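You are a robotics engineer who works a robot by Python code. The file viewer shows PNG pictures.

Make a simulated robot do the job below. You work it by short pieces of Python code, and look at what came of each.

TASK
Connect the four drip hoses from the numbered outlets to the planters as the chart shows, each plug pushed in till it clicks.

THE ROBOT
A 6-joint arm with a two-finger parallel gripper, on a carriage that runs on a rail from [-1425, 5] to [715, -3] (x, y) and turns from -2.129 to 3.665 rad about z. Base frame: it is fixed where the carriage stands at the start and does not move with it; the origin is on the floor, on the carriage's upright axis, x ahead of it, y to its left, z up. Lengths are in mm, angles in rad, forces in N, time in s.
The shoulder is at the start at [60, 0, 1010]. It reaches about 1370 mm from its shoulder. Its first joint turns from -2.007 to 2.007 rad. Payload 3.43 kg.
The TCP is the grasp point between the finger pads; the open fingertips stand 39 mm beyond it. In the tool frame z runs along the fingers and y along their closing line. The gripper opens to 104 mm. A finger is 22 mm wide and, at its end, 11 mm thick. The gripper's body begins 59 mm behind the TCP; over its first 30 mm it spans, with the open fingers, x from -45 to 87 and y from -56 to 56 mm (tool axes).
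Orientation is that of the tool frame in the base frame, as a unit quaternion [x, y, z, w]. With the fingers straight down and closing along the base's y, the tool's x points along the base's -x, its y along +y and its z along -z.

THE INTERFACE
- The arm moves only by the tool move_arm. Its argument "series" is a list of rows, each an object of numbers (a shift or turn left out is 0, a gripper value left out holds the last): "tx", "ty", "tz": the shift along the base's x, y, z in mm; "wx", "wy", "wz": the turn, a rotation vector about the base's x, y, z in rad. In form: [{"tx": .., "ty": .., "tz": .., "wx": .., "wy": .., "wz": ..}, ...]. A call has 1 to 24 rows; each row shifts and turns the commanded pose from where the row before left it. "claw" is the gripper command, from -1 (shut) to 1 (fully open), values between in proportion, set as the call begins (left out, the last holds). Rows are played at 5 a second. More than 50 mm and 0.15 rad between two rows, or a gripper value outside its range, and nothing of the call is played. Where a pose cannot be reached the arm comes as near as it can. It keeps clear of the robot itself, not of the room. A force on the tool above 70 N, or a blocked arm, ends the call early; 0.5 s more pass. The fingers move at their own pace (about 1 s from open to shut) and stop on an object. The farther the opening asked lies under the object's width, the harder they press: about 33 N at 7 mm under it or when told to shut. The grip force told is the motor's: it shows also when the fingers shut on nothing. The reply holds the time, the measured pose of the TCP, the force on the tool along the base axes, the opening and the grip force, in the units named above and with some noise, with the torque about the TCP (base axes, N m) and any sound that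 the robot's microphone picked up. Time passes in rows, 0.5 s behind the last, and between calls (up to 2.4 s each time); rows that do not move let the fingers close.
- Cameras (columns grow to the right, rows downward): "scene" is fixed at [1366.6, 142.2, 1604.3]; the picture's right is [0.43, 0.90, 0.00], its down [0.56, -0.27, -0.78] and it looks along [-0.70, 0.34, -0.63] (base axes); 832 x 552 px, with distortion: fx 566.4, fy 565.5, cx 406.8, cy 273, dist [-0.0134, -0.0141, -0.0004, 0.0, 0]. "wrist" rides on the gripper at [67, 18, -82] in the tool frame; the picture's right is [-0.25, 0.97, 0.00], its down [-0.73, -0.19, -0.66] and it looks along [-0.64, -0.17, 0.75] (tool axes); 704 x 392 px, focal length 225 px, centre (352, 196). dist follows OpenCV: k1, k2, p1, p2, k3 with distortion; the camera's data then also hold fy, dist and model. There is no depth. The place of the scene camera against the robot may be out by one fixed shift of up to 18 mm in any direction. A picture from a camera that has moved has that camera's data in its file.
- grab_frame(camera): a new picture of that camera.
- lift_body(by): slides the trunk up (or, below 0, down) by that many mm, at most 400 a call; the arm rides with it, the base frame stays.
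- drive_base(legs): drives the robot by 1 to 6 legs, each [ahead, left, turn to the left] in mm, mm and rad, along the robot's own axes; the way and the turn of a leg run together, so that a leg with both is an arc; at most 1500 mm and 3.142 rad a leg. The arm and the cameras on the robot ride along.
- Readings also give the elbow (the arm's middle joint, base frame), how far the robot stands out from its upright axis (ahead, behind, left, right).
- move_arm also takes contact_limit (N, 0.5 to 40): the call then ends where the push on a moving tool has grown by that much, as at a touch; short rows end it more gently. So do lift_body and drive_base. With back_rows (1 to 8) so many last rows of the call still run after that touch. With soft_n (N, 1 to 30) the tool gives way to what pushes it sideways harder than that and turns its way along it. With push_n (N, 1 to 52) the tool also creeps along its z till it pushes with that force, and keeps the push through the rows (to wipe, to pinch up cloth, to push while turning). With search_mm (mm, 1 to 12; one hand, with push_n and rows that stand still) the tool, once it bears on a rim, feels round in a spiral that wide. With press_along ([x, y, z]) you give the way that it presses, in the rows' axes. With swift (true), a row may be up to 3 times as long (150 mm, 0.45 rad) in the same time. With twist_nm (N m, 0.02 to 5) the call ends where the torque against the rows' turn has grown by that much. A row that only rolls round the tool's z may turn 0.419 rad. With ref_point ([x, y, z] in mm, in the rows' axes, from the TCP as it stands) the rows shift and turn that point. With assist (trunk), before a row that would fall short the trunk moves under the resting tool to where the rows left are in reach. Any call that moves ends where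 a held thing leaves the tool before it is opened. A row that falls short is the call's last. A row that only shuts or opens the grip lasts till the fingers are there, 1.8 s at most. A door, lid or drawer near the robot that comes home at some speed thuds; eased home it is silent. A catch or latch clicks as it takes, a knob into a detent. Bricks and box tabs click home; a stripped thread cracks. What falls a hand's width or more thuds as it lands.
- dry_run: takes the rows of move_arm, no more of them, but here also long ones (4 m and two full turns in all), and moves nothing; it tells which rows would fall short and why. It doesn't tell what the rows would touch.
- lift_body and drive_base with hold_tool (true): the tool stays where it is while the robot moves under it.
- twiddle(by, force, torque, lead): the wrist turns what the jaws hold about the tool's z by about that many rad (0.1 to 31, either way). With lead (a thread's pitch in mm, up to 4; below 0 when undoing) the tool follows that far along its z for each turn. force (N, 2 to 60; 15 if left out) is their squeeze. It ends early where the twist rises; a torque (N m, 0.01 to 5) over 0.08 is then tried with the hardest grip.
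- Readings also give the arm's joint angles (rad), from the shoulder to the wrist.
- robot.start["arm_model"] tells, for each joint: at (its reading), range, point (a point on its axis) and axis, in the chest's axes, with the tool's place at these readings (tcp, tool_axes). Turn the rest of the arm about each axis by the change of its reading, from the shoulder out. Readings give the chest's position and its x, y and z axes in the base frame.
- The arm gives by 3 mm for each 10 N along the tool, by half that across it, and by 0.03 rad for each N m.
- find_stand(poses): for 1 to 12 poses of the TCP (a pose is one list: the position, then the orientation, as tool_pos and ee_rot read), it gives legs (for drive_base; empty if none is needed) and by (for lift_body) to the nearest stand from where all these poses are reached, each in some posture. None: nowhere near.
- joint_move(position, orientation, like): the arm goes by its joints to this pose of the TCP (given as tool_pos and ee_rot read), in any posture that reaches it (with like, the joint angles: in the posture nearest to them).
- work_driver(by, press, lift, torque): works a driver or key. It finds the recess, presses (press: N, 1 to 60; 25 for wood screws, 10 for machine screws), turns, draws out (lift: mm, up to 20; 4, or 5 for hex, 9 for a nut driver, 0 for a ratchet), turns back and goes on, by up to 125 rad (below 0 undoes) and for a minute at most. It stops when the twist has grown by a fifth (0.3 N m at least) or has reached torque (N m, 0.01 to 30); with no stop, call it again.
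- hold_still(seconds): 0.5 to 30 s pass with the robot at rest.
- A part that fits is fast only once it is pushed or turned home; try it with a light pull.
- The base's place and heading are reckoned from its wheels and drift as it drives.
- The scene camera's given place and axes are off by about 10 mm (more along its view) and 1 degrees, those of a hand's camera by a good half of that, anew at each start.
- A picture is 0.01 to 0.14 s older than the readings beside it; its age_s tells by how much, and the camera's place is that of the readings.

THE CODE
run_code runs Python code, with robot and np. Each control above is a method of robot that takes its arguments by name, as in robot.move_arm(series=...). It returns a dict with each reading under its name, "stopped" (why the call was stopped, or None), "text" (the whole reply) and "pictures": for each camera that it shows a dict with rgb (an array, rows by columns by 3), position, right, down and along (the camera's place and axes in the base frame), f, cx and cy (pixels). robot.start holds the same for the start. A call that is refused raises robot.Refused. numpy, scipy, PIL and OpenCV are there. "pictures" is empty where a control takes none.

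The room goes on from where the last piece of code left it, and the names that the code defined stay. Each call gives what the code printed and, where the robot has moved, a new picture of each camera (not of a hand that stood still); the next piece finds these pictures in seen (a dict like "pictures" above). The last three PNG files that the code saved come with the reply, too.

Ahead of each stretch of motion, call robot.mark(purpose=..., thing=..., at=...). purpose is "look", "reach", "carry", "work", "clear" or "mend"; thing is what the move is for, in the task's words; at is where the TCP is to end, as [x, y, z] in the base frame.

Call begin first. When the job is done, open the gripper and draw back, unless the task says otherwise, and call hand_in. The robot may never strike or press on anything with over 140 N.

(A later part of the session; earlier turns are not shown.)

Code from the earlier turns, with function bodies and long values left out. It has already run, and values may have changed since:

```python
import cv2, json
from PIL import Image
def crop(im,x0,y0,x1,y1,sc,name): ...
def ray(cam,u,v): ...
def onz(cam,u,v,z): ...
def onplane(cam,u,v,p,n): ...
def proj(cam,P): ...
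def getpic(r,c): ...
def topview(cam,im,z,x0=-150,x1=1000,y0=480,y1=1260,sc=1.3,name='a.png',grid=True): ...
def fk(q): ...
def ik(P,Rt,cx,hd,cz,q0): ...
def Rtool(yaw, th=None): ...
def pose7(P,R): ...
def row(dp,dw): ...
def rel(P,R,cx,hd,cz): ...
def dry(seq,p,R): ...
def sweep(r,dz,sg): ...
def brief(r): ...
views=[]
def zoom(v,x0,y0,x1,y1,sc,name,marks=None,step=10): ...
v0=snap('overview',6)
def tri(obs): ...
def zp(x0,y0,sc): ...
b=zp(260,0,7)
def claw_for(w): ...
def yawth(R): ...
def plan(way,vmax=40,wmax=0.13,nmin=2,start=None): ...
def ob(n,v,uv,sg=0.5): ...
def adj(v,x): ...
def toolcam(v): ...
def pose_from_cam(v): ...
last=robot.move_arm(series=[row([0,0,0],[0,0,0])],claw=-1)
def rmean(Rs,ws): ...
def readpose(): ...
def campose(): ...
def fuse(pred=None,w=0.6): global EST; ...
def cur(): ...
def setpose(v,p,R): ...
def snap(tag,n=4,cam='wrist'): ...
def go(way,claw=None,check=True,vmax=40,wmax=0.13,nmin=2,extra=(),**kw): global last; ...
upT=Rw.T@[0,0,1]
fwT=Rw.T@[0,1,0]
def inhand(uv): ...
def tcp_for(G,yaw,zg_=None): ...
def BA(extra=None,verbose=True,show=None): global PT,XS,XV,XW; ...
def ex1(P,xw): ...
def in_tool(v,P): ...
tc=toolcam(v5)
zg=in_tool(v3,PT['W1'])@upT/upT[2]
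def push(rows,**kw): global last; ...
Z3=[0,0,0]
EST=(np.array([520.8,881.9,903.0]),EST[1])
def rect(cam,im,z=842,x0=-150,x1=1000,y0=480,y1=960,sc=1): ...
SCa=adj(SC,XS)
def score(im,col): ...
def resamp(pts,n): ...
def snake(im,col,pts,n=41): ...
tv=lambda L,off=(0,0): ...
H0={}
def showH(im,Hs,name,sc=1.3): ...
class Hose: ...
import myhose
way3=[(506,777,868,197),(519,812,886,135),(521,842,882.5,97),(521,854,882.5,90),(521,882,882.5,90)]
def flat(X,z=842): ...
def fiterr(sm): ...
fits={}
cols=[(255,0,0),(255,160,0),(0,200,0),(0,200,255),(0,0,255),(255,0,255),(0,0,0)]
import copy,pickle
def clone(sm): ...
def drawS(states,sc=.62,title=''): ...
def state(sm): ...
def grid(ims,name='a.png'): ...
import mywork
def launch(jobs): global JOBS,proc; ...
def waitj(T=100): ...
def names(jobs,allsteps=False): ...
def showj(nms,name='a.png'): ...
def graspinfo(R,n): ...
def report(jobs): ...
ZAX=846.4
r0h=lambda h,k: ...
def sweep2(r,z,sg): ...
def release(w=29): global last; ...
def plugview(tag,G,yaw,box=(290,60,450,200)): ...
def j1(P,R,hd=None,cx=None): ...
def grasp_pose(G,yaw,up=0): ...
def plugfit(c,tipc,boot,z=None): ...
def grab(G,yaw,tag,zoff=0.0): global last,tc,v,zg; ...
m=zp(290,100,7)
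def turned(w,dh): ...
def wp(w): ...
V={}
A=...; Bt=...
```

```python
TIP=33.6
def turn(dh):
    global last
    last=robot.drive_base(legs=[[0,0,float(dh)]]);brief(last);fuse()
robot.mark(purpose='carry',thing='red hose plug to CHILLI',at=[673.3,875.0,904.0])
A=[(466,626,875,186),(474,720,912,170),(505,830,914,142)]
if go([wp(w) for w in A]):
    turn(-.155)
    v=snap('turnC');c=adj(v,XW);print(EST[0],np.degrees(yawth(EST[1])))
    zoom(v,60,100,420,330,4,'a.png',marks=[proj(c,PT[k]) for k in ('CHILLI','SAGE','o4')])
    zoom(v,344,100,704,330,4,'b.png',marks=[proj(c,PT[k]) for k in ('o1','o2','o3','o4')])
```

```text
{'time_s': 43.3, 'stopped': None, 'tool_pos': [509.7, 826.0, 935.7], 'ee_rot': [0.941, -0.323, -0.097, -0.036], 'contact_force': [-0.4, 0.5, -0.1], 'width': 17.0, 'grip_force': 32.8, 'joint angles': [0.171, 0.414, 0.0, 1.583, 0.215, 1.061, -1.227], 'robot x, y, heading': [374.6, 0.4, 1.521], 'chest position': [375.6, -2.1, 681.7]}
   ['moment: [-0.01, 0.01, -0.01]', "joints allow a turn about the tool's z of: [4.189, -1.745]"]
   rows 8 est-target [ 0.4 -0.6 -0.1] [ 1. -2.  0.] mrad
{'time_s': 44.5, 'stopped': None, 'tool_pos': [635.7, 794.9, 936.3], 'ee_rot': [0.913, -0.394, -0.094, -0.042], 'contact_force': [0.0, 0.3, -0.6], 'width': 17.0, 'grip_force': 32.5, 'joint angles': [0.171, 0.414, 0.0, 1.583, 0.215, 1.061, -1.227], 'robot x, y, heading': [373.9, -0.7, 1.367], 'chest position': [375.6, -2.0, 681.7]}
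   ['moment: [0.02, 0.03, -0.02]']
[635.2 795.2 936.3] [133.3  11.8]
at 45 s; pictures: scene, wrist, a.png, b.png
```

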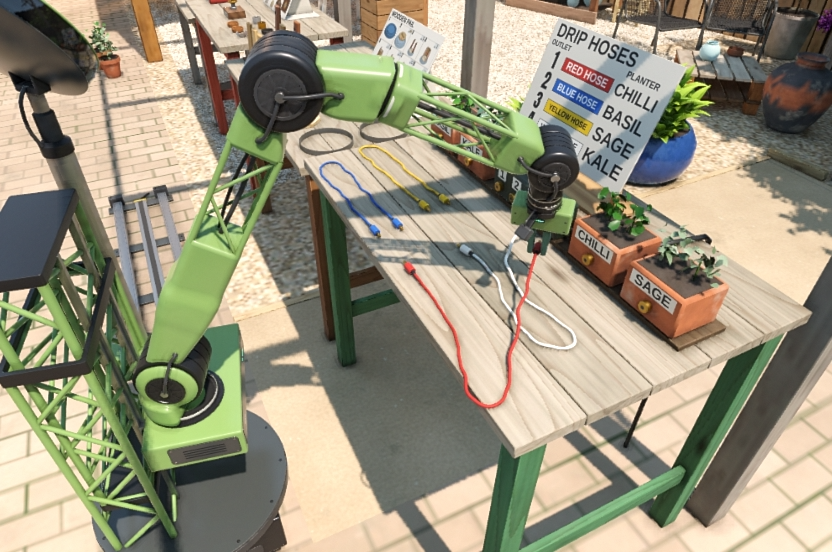

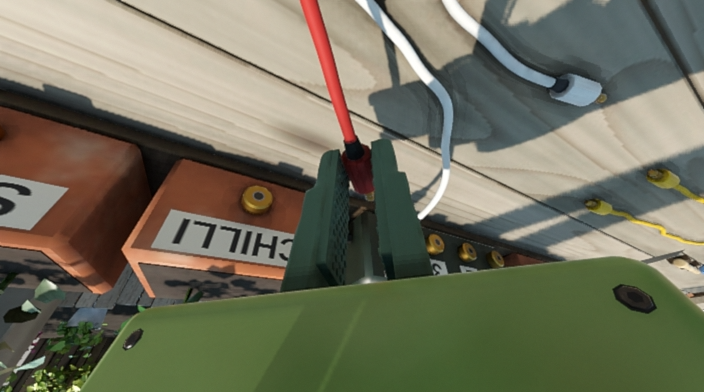

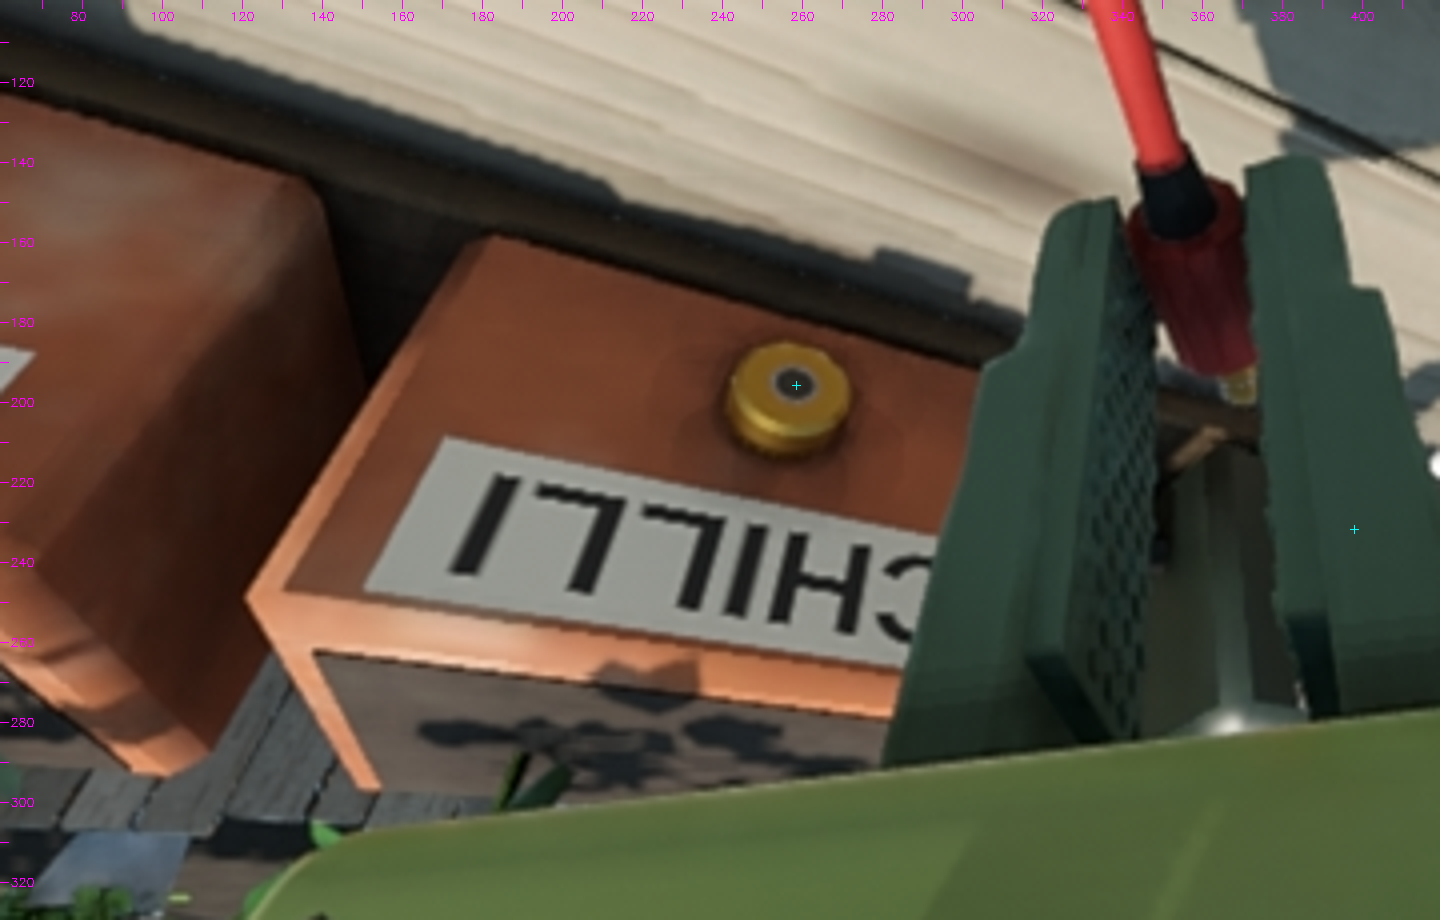

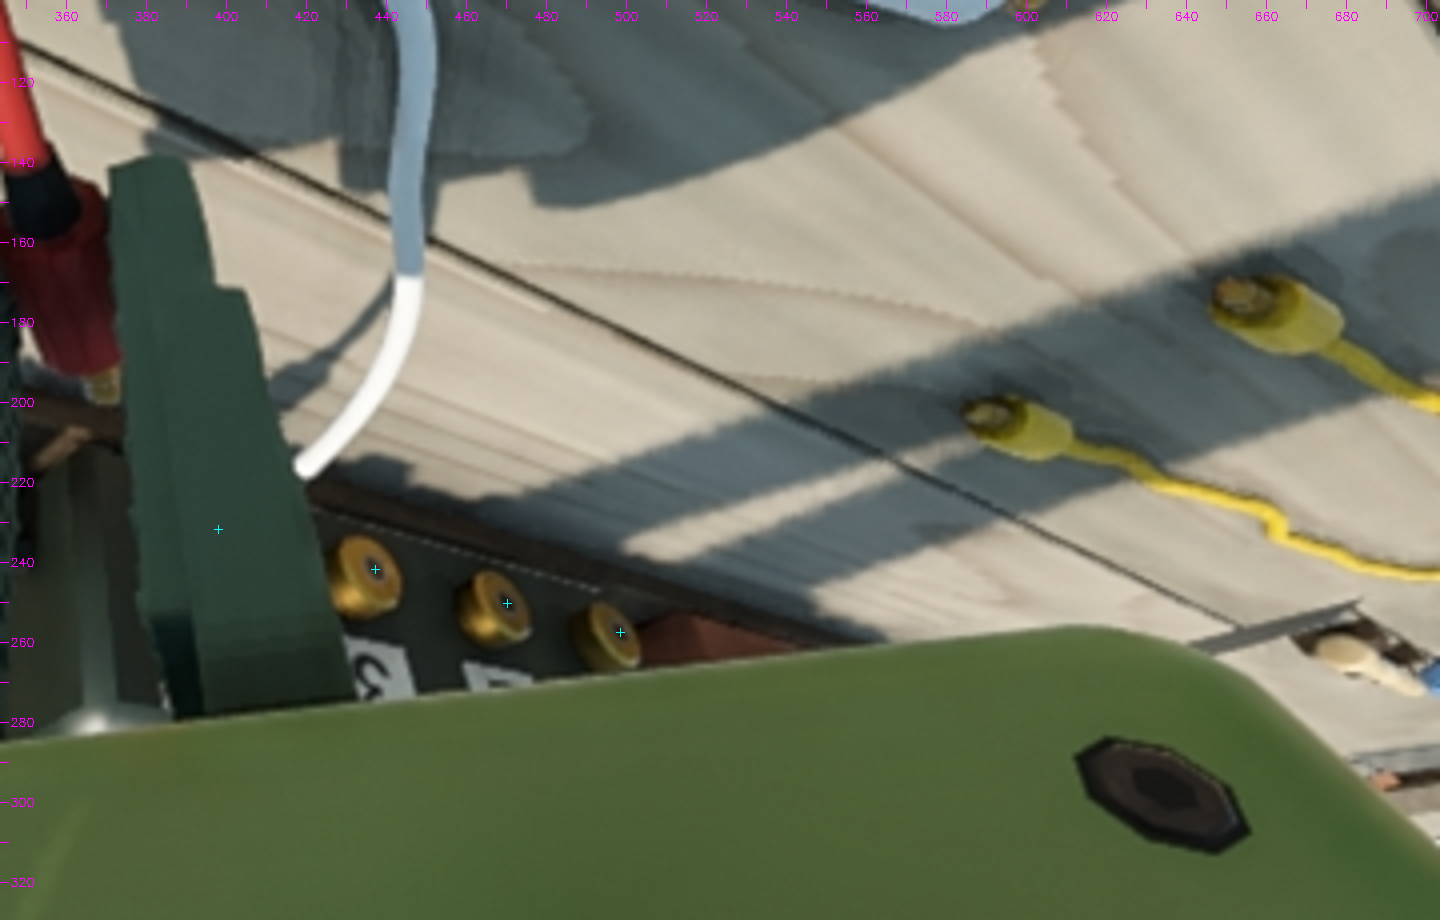

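```python
YW=np.radians(89.8);ZS=882.2
S=onz(c,*zp(60,100,4)(795,383),ZS);print(S,PT['CHILLI'])
S=(S+PT['CHILLI'])/2
def preview(tag,S):
    global v,c,tc
    v=snap(tag);c=adj(v,XW);tc=toolcam(v)
    ring=[proj(c,S+r_*np.array([np.cos(a_),0,np.sin(a_)])) for r_ in (4.5,) for a_ in np.arange(0,6.28,.785)]
    zoom(v,320,125,410,245,9,'a.png',marks=ring+[proj(c,S)]+[proj(tc,np.array([0,0,zg])+fwT*t) for t in (TIP-3.2,TIP-52)])
if go([wp((S[0]-6,S[1]-TIP-32,ZS+9,99)),tcp_for(S-[0,TIP+12,0],YW)],vmax=30): preview('preC',S)
```

```text
[673.5 896.5 882.2] [673.3 897.1 882.2]
{'time_s': 46.3, 'stopped': None, 'tool_pos': [674.0, 846.9, 906.3], 'ee_rot': [-0.703, 0.704, 0.075, 0.074], 'contact_force': [0.1, -0.7, 0.0], 'width': 17.0, 'grip_force': 32.9, 'joint angles': [0.164, 0.483, 0.0, 1.531, 0.094, 0.932, -0.417], 'robot x, y, heading': [373.9, -0.7, 1.367], 'chest position': [375.6, -2.0, 681.7]}
   ['moment: [0.03, -0.01, 0.01]', "joints allow a turn about the tool's z of: [3.316, -2.443]"]
   rows 7 est-target [0.4 0.  0.7] [0. 1. 1.] mrad
at 46 s; pictures: scene, wrist, a.png
```

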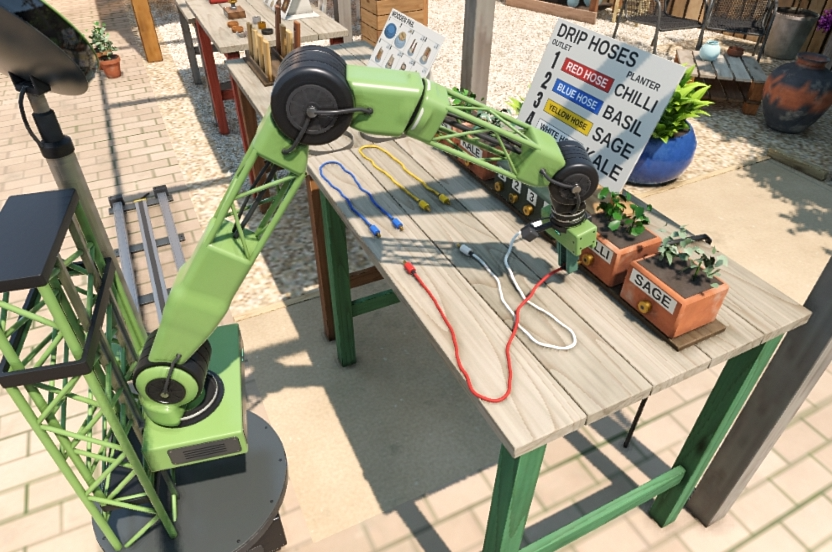

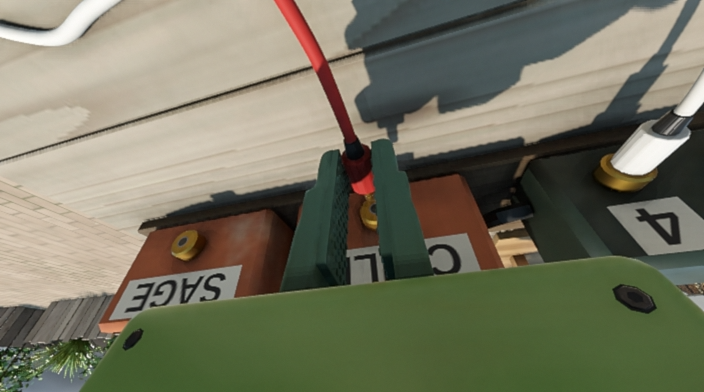

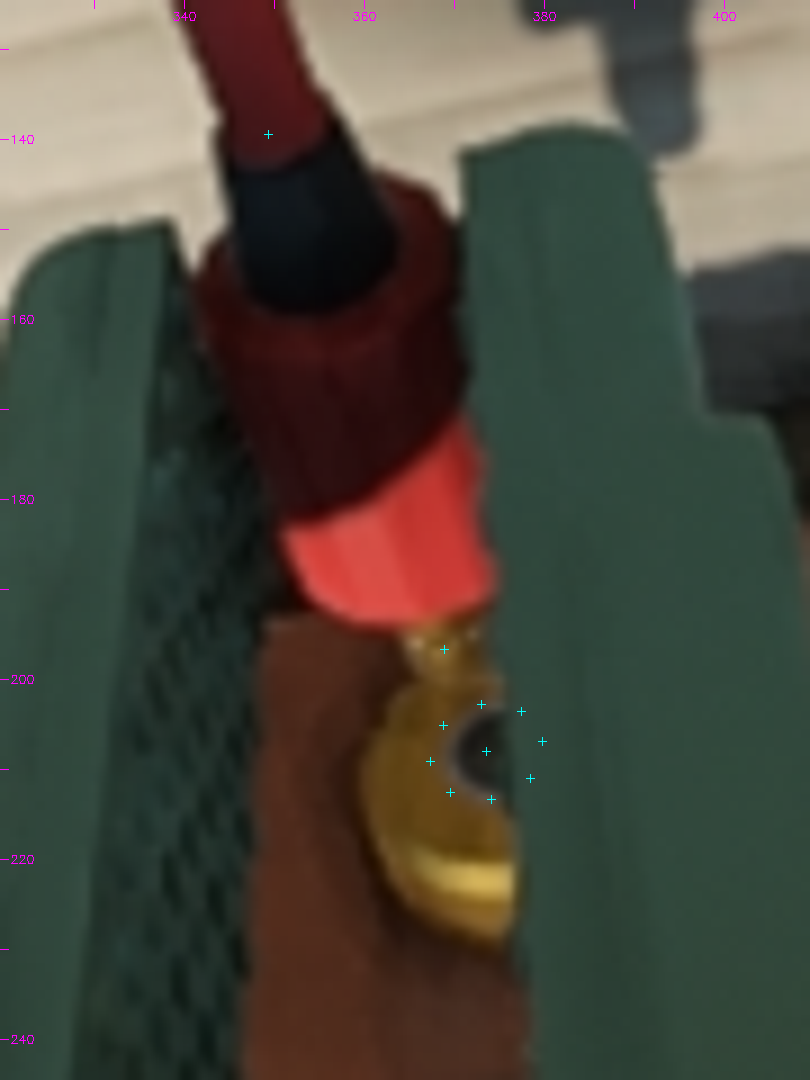

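```python
mp_=zp(320,125,9)
def offsets(hole,tip):
    """hole and tip-centre pixels -> shift that brings the tip's apex to the socket's face (base axes)"""
    p,R=cur()
    Hh=onz(c,*hole,ZS);tt=p+R@onplane(tc,*tip,[0,0,zg],upT)
    dd=Hh-tt-[0,3.2,0];print('hole',Hh,'tip centre',tt,'shift',dd);return dd
def enter(dd,depth=6):
    global Y_FACE
    Y_FACE=cur()[0][1]+dd[1]
    n=5;lead=dd[1]+depth-2*n
    push([row([dd[0]/2,lead/2,dd[2]/2],Z3)]*2+[row([0,2,0],Z3)]*n,contact_limit=7)
def home(over=3.4):
    global EST,CMDY
    p,R=cur();L=Y_FACE+16.8+over-p[1];n=int(np.ceil(L/2.0))
    push([row([0,L/n,0],Z3)]*n,contact_limit=26)
    if not last['stopped']: EST=(p+[0,L,0],R)
    return 'snap' in last['text'] or 'click' in last['text']
def pull(target=5):
    f=last['contact_force'][1];L=(target-f)/5.3
    push([row([0,-L/2,0],Z3)]*2+[row(Z3,Z3)]*2)
dd=offsets(mp_(499,756),mp_(448,650))
robot.mark(purpose='work',thing='red hose plug into CHILLI',at=[float(x) for x in cur()[0]+dd+[0,16.5,0]])
enter(dd)
v=snap('inC');zoom(v,320,125,410,245,9,'a.png')
```

```text
hole [672.5 897.8 882.2] tip centre [673.5 881.8 882.9] shift [-1.  12.8 -0.7]
{'time_s': 48.4, 'stopped': "stopped in row 7: the force on the tool changed by as much as was asked; the commanded pose now lies on the row's line, as far along as the tool got", 'tool_pos': [672.6, 862.4, 904.4], 'ee_rot': [-0.702, 0.704, 0.075, 0.076], 'contact_force': [1.4, -1.1, 2.2], 'width': 17.1, 'grip_force': 33.0, 'joint angles': [0.155, 0.504, 0.0, 1.496, 0.091, 0.944, -0.403], 'robot x, y, heading': [373.9, -0.7, 1.367], 'chest position': [375.7, -2.1, 681.7]}
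   ['moment: [0.04, -0.03, -0.12]', "joints allow a turn about the tool's z of: [3.316, -2.618]", "stopped in row 7: the force on the tool changed by as much as was asked; the commanded pose now lies on the row's line, as far along as the tool got"]
   est [672.3 862.1 904. ] moved [-1.4 15.5 -0.8]
at 48 s; pictures: scene, wrist, a.png
```

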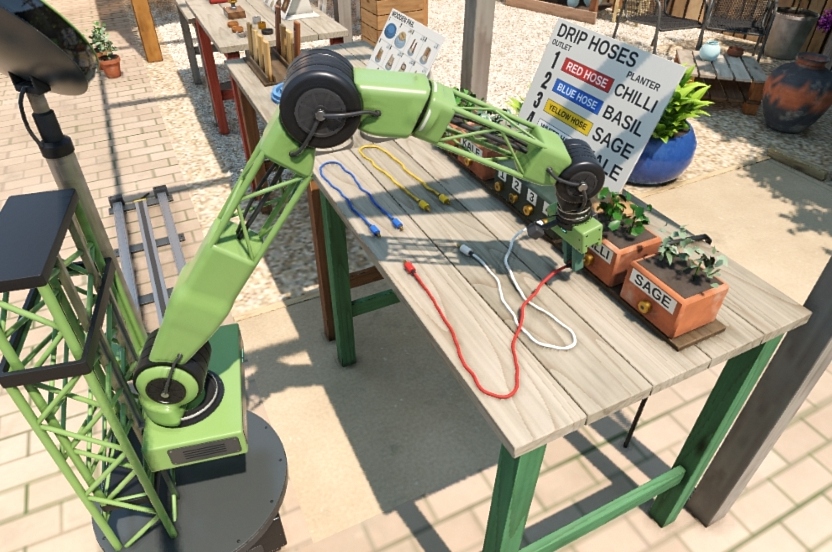

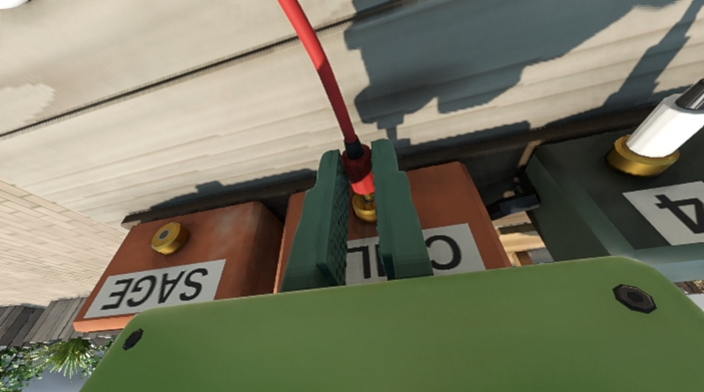

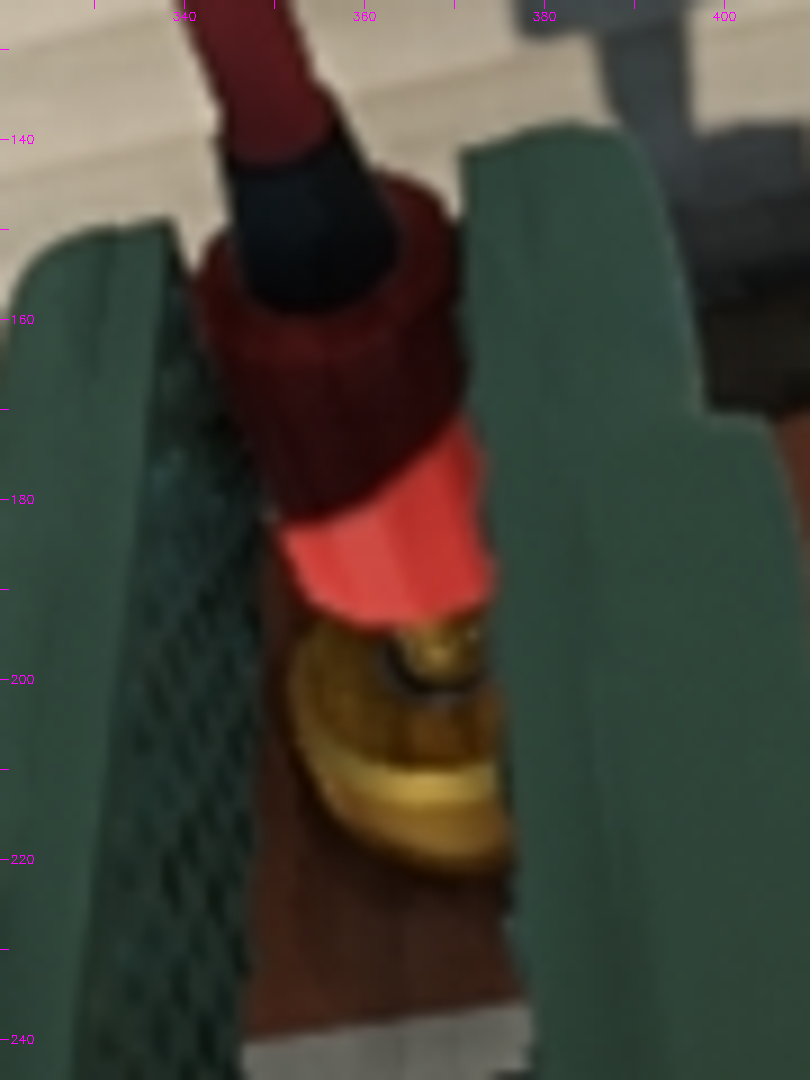

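```python
push([row([0.6,0.2,0.9],Z3)]+[row([0,1.5,0],Z3)]*3,contact_limit=7)
v=snap('inC2');zoom(v,320,125,410,245,9,'a.png')
```

```text
{'time_s': 49.4, 'stopped': None, 'tool_pos': [672.0, 866.6, 905.5], 'ee_rot': [-0.7, 0.706, 0.074, 0.077], 'contact_force': [4.6, -2.7, -0.3], 'width': 17.1, 'grip_force': 32.9, 'joint angles': [0.154, 0.508, 0.0, 1.487, 0.086, 0.948, -0.393], 'robot x, y, heading': [373.9, -0.7, 1.367], 'chest position': [375.7, -2.1, 681.7]}
   ['moment: [0.01, -0.1, -0.18]', "joints allow a turn about the tool's z of: [3.316, -2.618]"]
   est [672.5 866.4 905.1] moved [0.2 4.3 1.1]
at 49 s; pictures: scene, wrist, a.png
```

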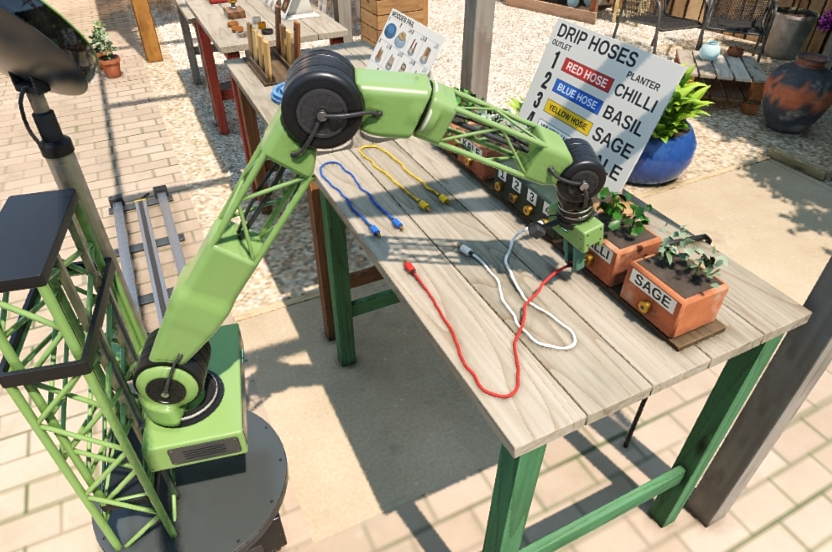

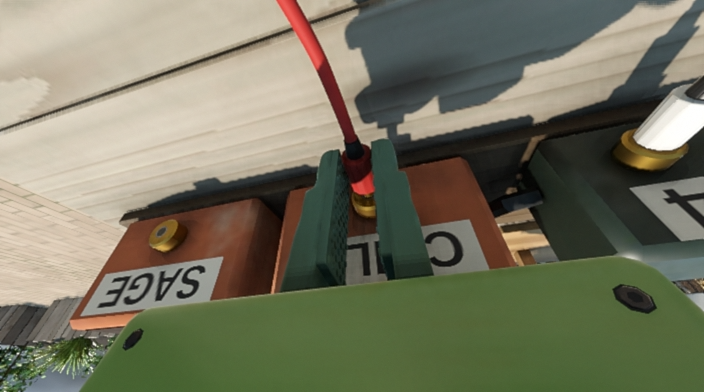

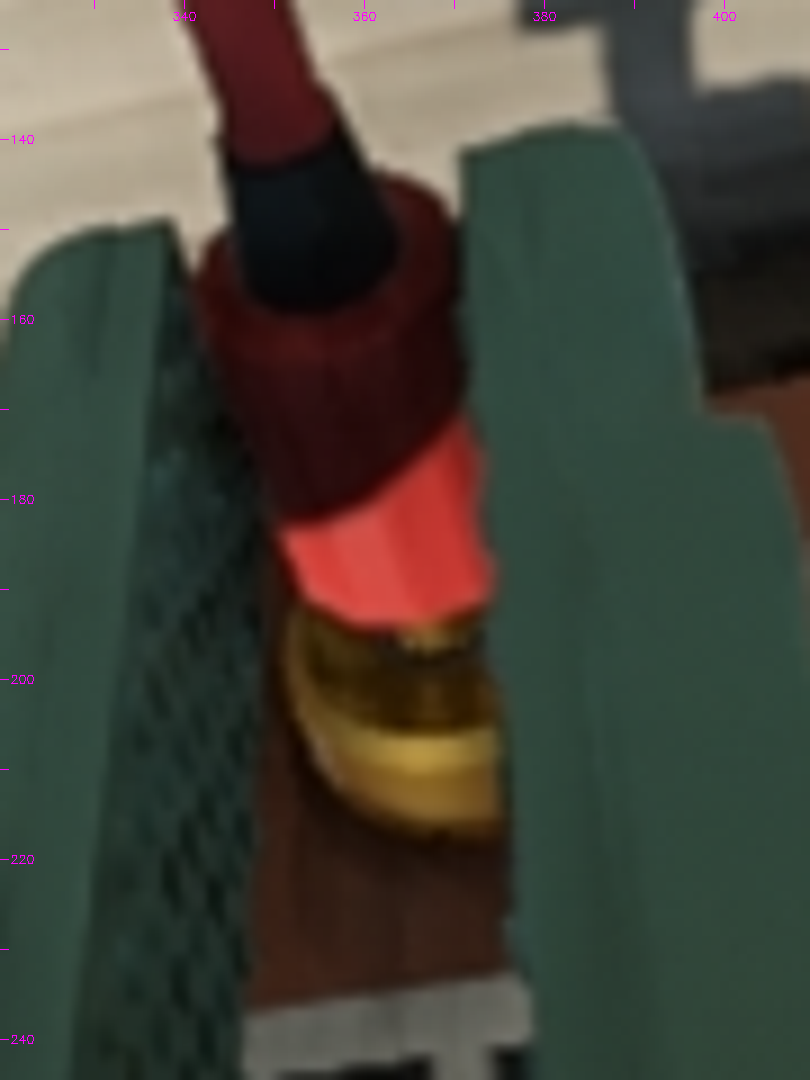

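```python
def home(over=3.4):
    global EST
    p,R=cur();L=Y_FACE+16.8+over-p[1];n=int(np.ceil(L/2.0));f=last['contact_force']
    cx_,cz_=(f[0]/5.5 if abs(f[0])>1 else 0),(f[2]/4.0 if abs(f[2])>1 else 0)
    push([row([cx_/2,L/n,cz_/2],Z3)]*2+[row([0,L/n,0],Z3)]*(n-2),contact_limit=26)
    if not last['stopped']: EST=(p+[cx_,L,cz_],R)
    return 'snap' in last['text'] or 'click' in last['text']
if home(): pull()
v=snap('homeC');zoom(v,320,125,410,245,9,'a.png')
def scenetop(name='b.png',sims=()):
    global scl
    scl=snap('s',6,'scene');im=rect(SCa,scl['rgb'])
    o=showH(im,[(flat(X),(255,0,255)) for X in sims],None)
    for x in range(-100,1000,100):
        cv2.putText(o,str(x),(int((x+150)*1.3)-12,12),0,.4,(255,0,0),1)
        for y in range(500,960,100): cv2.drawMarker(o,(int((x+150)*1.3),int((960-y)*1.3)),(255,0,0),0,5)
    Image.fromarray(o).save(name);return im
scenetop(sims=pickle.load(open('sim/S_r0CHILLIB.pkl','rb'))['fin'].values());
```

```text
{'time_s': 51.1, 'stopped': None, 'tool_pos': [673.1, 875.8, 904.2], 'ee_rot': [-0.702, 0.705, 0.071, 0.071], 'contact_force': [1.5, -25.2, -1.9], 'width': 17.1, 'grip_force': 32.8, 'joint angles': [0.148, 0.525, 0.0, 1.452, 0.08, 0.977, -0.387], 'robot x, y, heading': [373.9, -0.7, 1.367], 'chest position': [375.6, -2.4, 681.7]}
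   ['moment: [-0.37, -0.06, -0.04]', "joints allow a turn about the tool's z of: [3.316, -2.618]", 'heard: snap']
   est [673.4 878.  905.1] moved [ 0.9 11.6 -0. ]
{'time_s': 52.0, 'stopped': None, 'tool_pos': [672.9, 875.4, 903.7], 'ee_rot': [-0.701, 0.705, 0.075, 0.077], 'contact_force': [5.2, 2.4, 1.8], 'width': 17.1, 'grip_force': 33.0, 'joint angles': [0.15, 0.52, 0.0, 1.466, 0.086, 0.953, -0.387], 'robot x, y, heading': [374.0, -0.7, 1.367], 'chest position': [375.8, -2.0, 681.7]}
   ['mean force: [6.38, 2.8, 1.04]', 'moment: [0.08, -0.12, -0.15]', "joints allow a turn about the tool's z of: [3.316, -2.618]"]
   est [672.9 874.5 904.7] moved [-0.5 -5.1 -0.4]
at 52 s; pictures: scene, wrist, a.png, b.png
```

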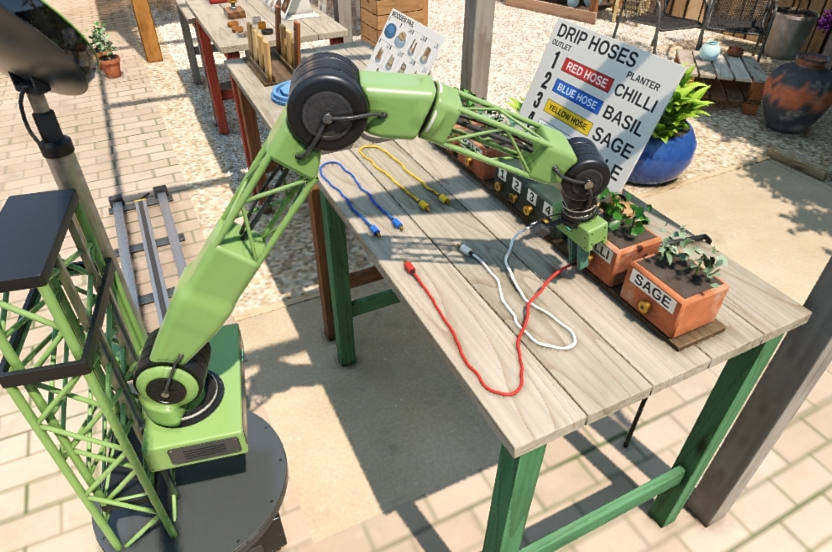

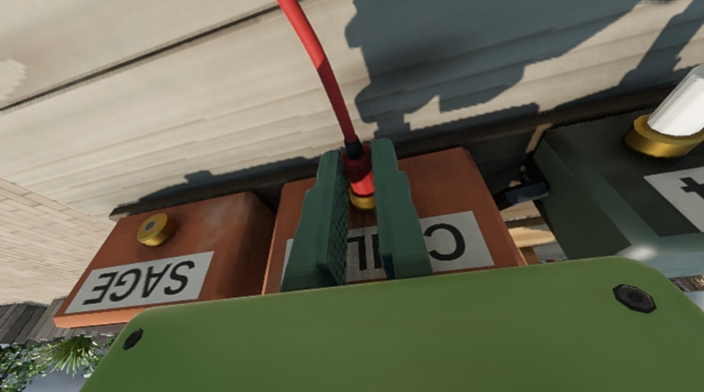

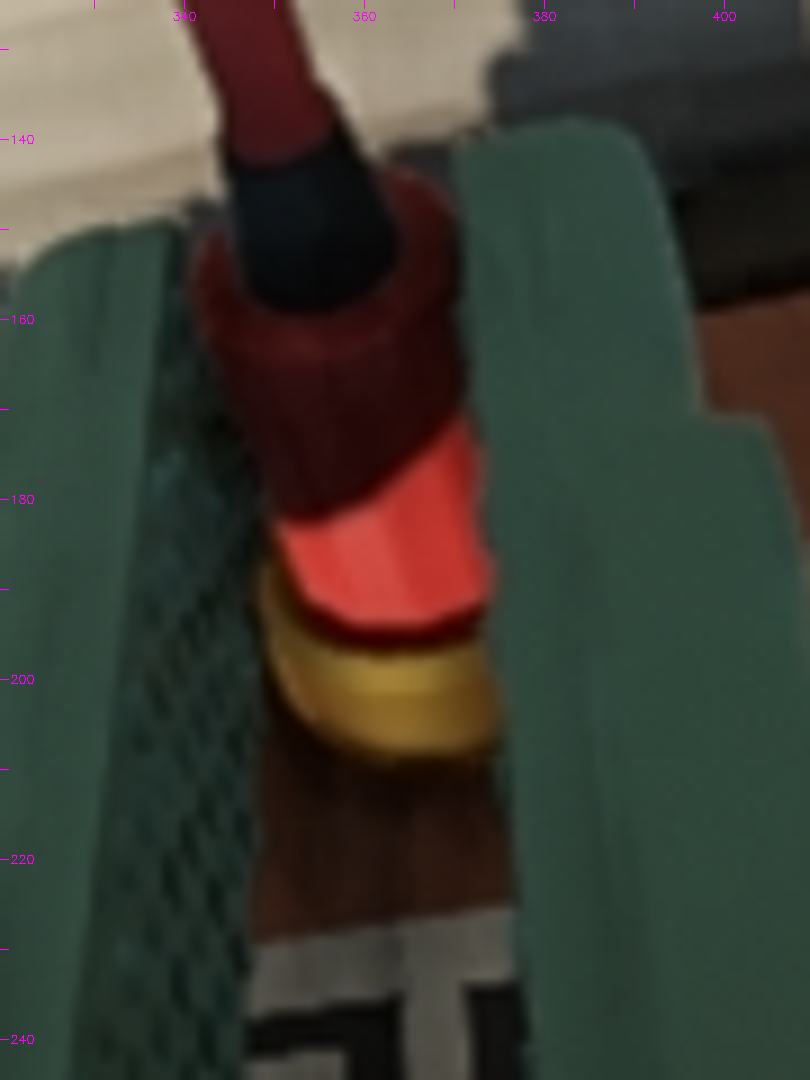

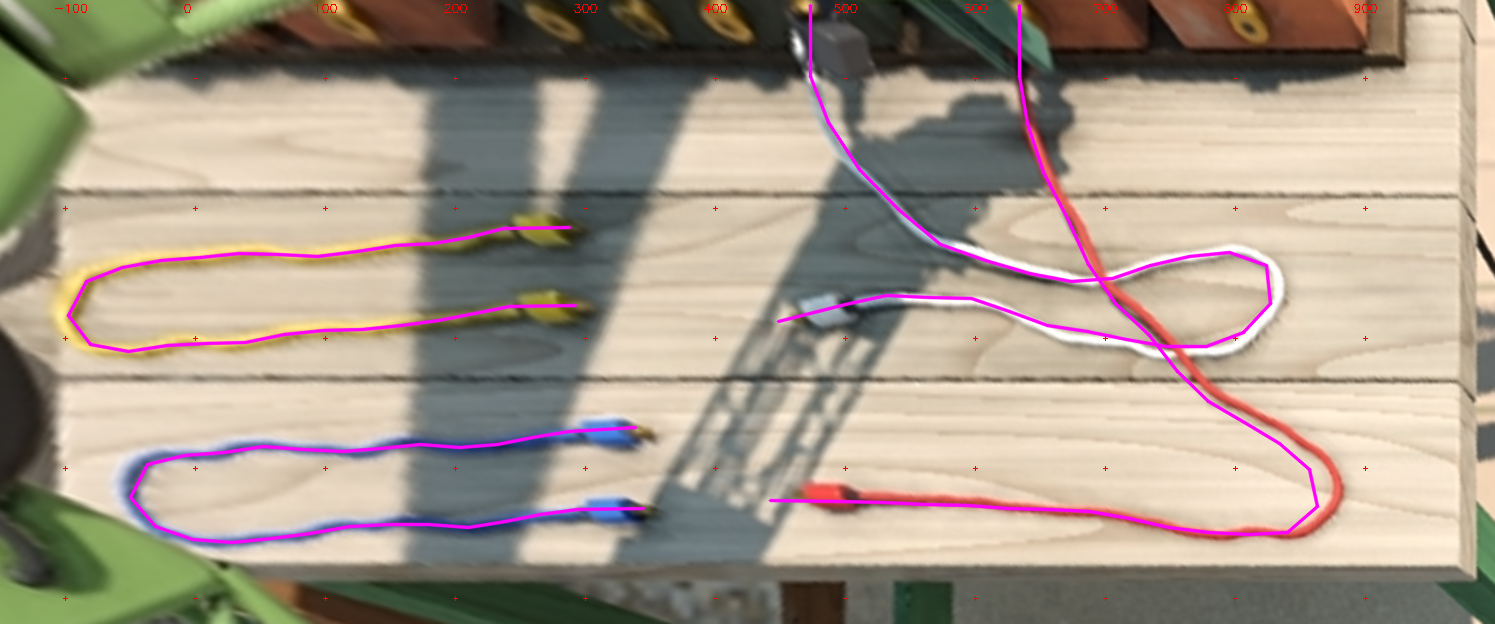

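```python
c0_=adj(v0,XW+XV['overview'])
print('B1',onz(c0_,*b(945,500),ZAX),onz(c0_,*b(1232,388),ZAX));print('B2',onz(c0_,*b(865,126),ZAX),onz(c0_,*b(968,85),ZAX))
print('R2',onz(c0_,*b(382,238),ZAX),onz(c0_,*b(143,393),ZAX))
vv=[w for w in views if w['tag']=='turnC'][0];cc=adj(vv,XW);mm=zp(344,100,4)
print('YA',onz(cc,*mm(985,412),ZAX),onz(cc,*mm(1075,443),ZAX),'YB',onz(cc,*mm(1228,294),ZAX),onz(cc,*mm(1335,345),ZAX))
def setends(Q,A_,B_):
    Q=Q.copy();dA=np.array(A_)-Q[0];dB=np.array(B_)-Q[-1];n=len(Q);w_=np.exp(-np.arange(n)/2.5)[:,None]
    return Q+w_*dA+w_[::-1]*dB
H1={'w':(H0['w'],np.radians(205),np.radians(205.4)),
    'y':(setends(H0['y'],(250,782),(254,720.5)),np.radians(1),np.radians(2)),
    'b':(setends(H0['b'],(302,623.5),(308,563.5)),np.radians(2),np.radians(2)),
    'r':(setends(H0['r'],(486,623.3),(494,563.5)),np.radians(188.3),np.radians(189))}
print({k:np.linalg.norm(np.diff(q[0],axis=0),axis=1).sum() for k,q in H1.items()})
PAR2=dict(EIw=1.9e6,mu=.34)
sm=myhose.Sim(H1,**PAR2);pickle.dump(dict(H=H1,par=PAR2,st=mywork.getst(sm)),open('sim/T.pkl','wb'))
wayR=[(466,626,875,186),(474,720,912,170),(505,830,914,142),(570,817,914,137.5),(632,798,914,133),(667,832,891,99),(673,851,882.5,90),(673,879,882.5,90)]
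done=[('w0','o4','',way3),('r0','CHILLI','',wayR)]
launch([('T',done)]);waitj(200)
R_=pickle.load(open(f'sim/{names(JOBS)[0]}.pkl','rb'));scenetop('a.png',R_['fin'].values());shutil=__import__('shutil');shutil.copy(f'sim/{names(JOBS)[0]}.pkl','sim/U.pkl')
```

```text
B1 [354.6 625.8 846.4] [301.  623.2 846.4]
B2 [357.1 565.9 846.4] [339.7 565.8 846.4]
R2 [441.3 555.5 846.4] [493.5 563.7 846.4]
YA [297.1 781.  846.4] [244.7 775.5 846.4] YB [305.  723.5 846.4] [242.2 716.5 846.4]
{'w': np.float64(745.0072648209511), 'y': np.float64(739.1297176610924), 'b': np.float64(747.1687028089605), 'r': np.float64(747.3357007349214)}
done ['T_w0o4_r0CHILLI']
at 52 s; pictures: a.png
```

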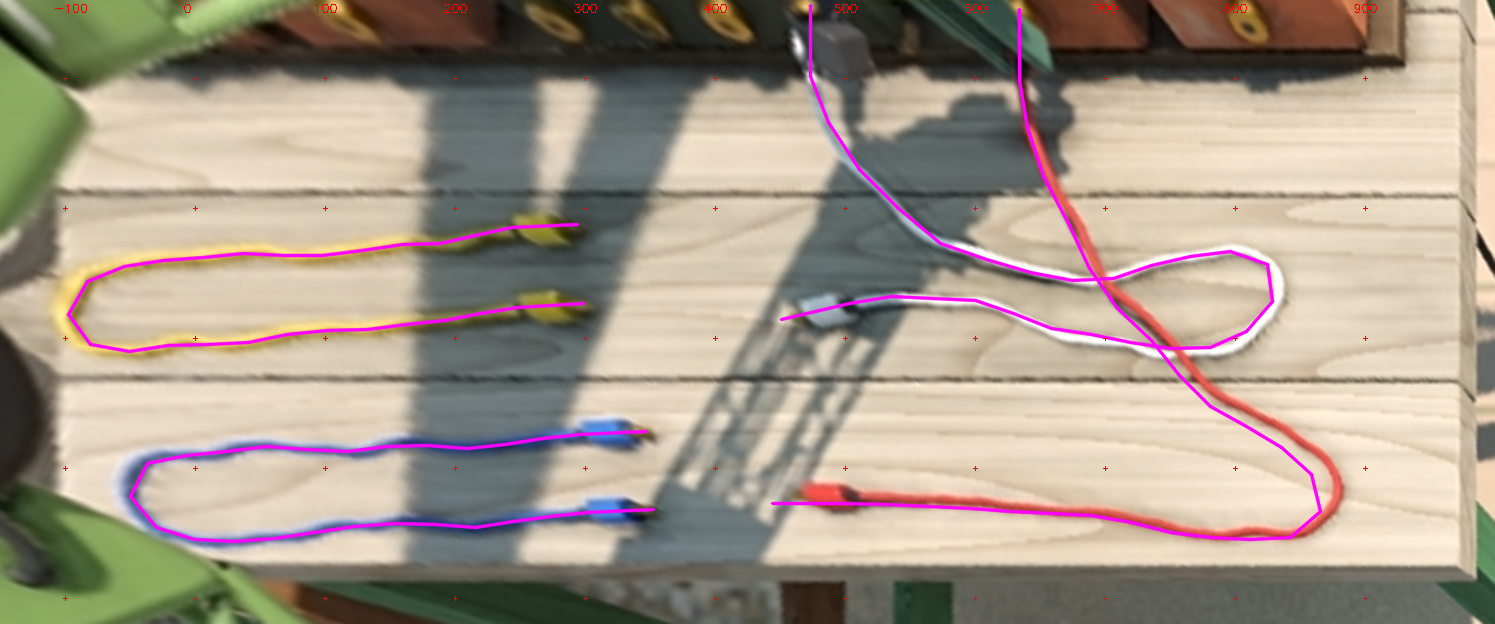

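```python
endB=[(8,850,882.5,90),(8,880,882.5,90)]
V=dict(a=[(324,627,872,3),(305,720,900,25),(190,820,900,60),(40,842,890,85)],
       b=[(324,627,872,3),(305,720,900,8),(190,835,900,25),(50,845,890,65)],
       c=[(324,627,872,3),(305,720,900,45),(200,830,900,90),(50,845,890,95)],
       d=[(324,627,872,3),(305,720,930,25),(190,820,980,60),(30,842,950,85)],
       e=[(324,627,872,3),(315,740,900,30),(250,845,900,70),(50,852,895,88)],
       f=[(324,627,872,3),(305,720,960,25),(190,820,1040,60),(20,835,1000,88)])
launch([('U',[('b0','BASIL',k,w+endB)]) for k,w in V.items()]);waitj(250);showj(names(JOBS))
for n in names(JOBS):
    R_=pickle.load(open(f'sim/{n}.pkl','rb'));print(n,graspinfo(R_,'b1'),'miny',min(t['b'][:,1].min() for t in R_['tr']).round(),'minz',min(t['b'][:,2].min() for t in R_['tr']).round(),'minx',min(t['b'][:,0].min() for t in R_['tr']).round())
```

```text
done ['U_b0BASILa', 'U_b0BASILb', 'U_b0BASILc', 'U_b0BASILd', 'U_b0BASILe', 'U_b0BASILf']

U_b0BASILa b1: P=[329. 564. 847.] yaw=1 pitch=1 clr=43 miny 476.0 minz 833.0 minx -58.0
U_b0BASILb b1: P=[328. 564. 847.] yaw=-2 pitch=1 clr=43 miny 478.0 minz 835.0 minx -66.0
U_b0BASILc b1: P=[330. 564. 847.] yaw=2 pitch=1 clr=43 miny 476.0 minz 833.0 minx -55.0
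U_b0BASILd b1: P=[331. 564. 847.] yaw=-1 pitch=1 clr=43 miny 478.0 minz 835.0 minx -59.0
U_b0BASILe b1: P=[336. 564. 847.] yaw=-2 pitch=1 clr=43 miny 477.0 minz 834.0 minx -52.0
U_b0BASILf b1: P=[334. 564. 847.] yaw=-3 pitch=1 clr=43 miny 478.0 minz 835.0 minx -57.0
at 52 s; pictures: a.png
```

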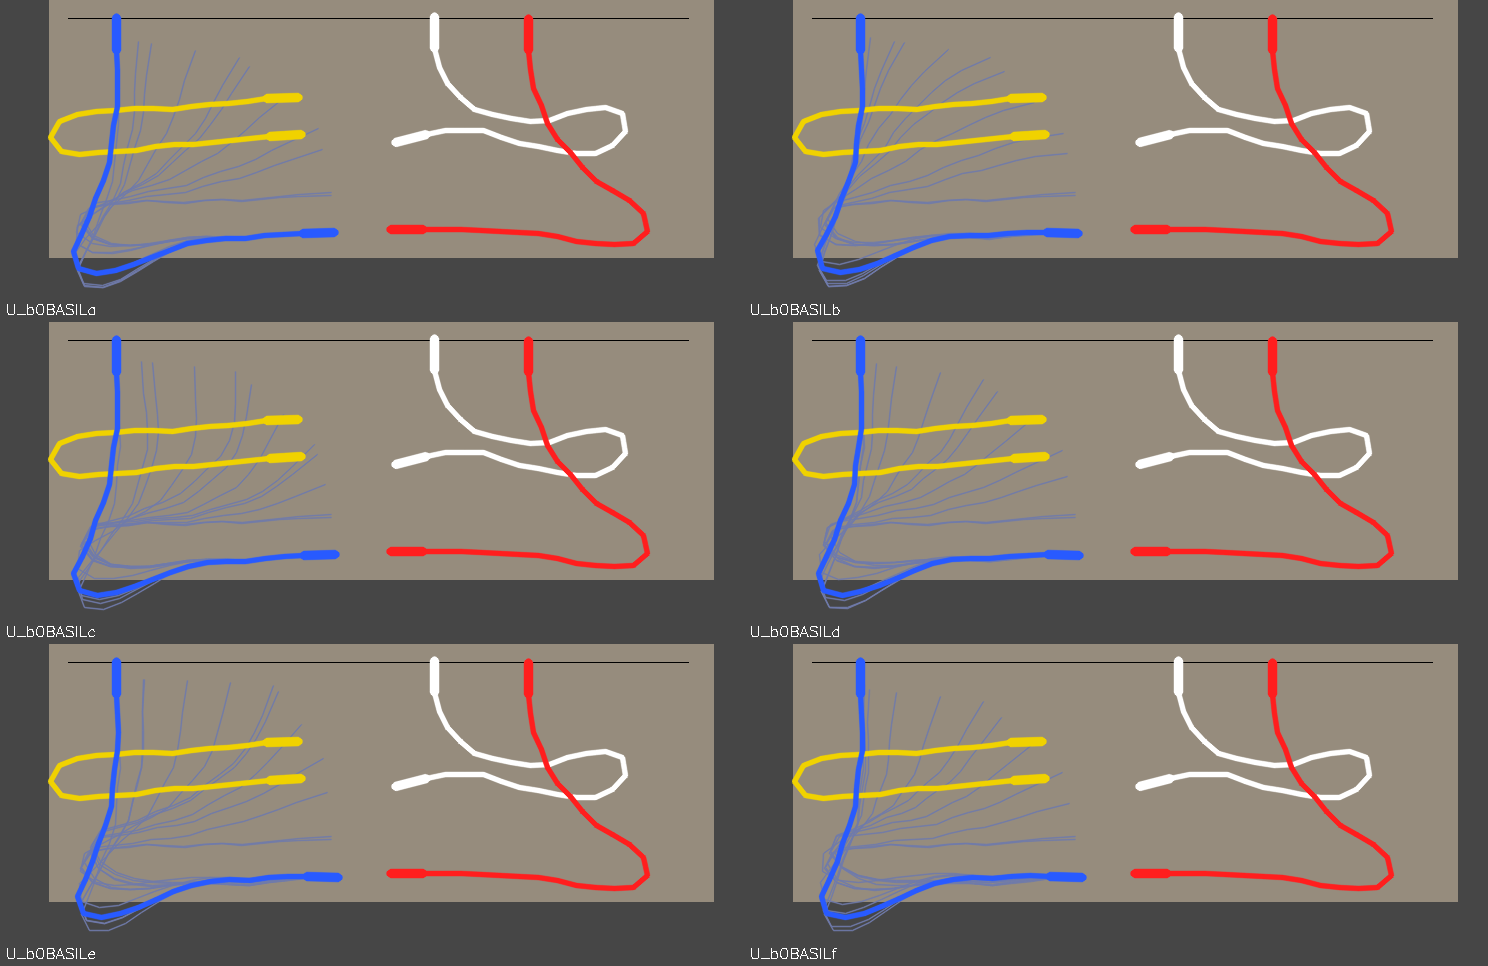

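```python
J=[]
wa=[(324,627,872,3),(305,720,900,25),(200,828,900,60),(40,848,890,85),(8,853,882.5,90),(8,880,882.5,90)]
for i,(par,dy) in enumerate([(dict(EIw=1.9e6,mu=.34),-15),(dict(EIw=1e6,mu=.18),-8),(dict(EIw=1.9e6,mu=.3,mp=50),-8),(dict(EIw=3e6,mu=.55),-8),(dict(EIw=.6e6,mu=.1),-8),(dict(EIw=2.4e6,mu=.3,mp=100),-8)]):
    Hb={'b':(H1['b'][0]+[0,dy],H1['b'][1],H1['b'][2])};sm=myhose.Sim(Hb,**par)
    pickle.dump(dict(H=Hb,par=par,st=mywork.getst(sm)),open(f'sim/V{i}.pkl','wb'));J.append((f'V{i}',[('b0','BASIL','a',[(x,y+dy,z,t) for x,y,z,t in wa])]))
launch(J);waitj(250);showj(names(JOBS))
```

```text
done ['V0_b0BASILa', 'V1_b0BASILa', 'V2_b0BASILa', 'V3_b0BASILa', 'V4_b0BASILa', 'V5_b0BASILa']
at 52 s; pictures: a.png
```

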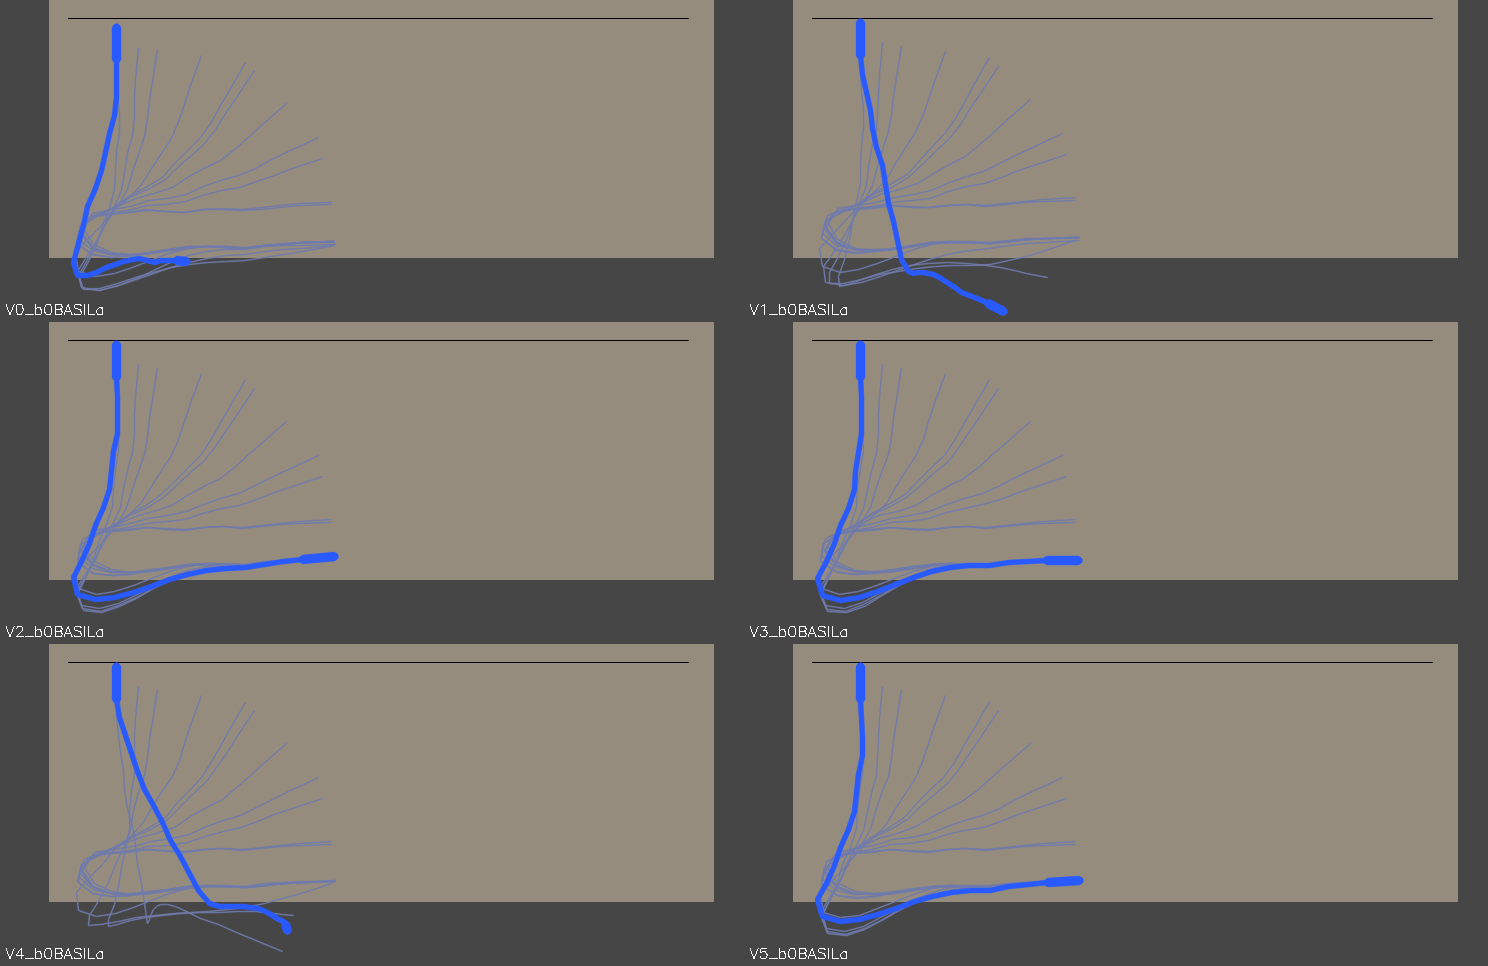

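```python
vh=[w for w in views if w['tag']=='hovR1'][0];ch_=adj(vh,XW)
o1=zoom(v0,0,0,352,150,4,'a.png',marks=[proj(c0_,[x,525,838]) for x in range(380,980,40)])
o2=zoom(vh,400,0,600,260,4,'b.png',marks=[proj(ch_,[x,525,838]) for x in range(-60,600,30)])
o=zoom(vv,330,0,520,240,5,'c.png')
for sm_,c_ in zip(list(fits.values())[:5],cols):
    uv=proj(cc,sm_.nodes('w')[:8]);cv2.polylines(o,[((uv-[330,0]+.5)*5).astype(np.int32)],False,c_,1,cv2.LINE_AA)
Image.fromarray(o).save('c.png')
```

```text
at 52 s; pictures: a.png, b.png, c.png
```

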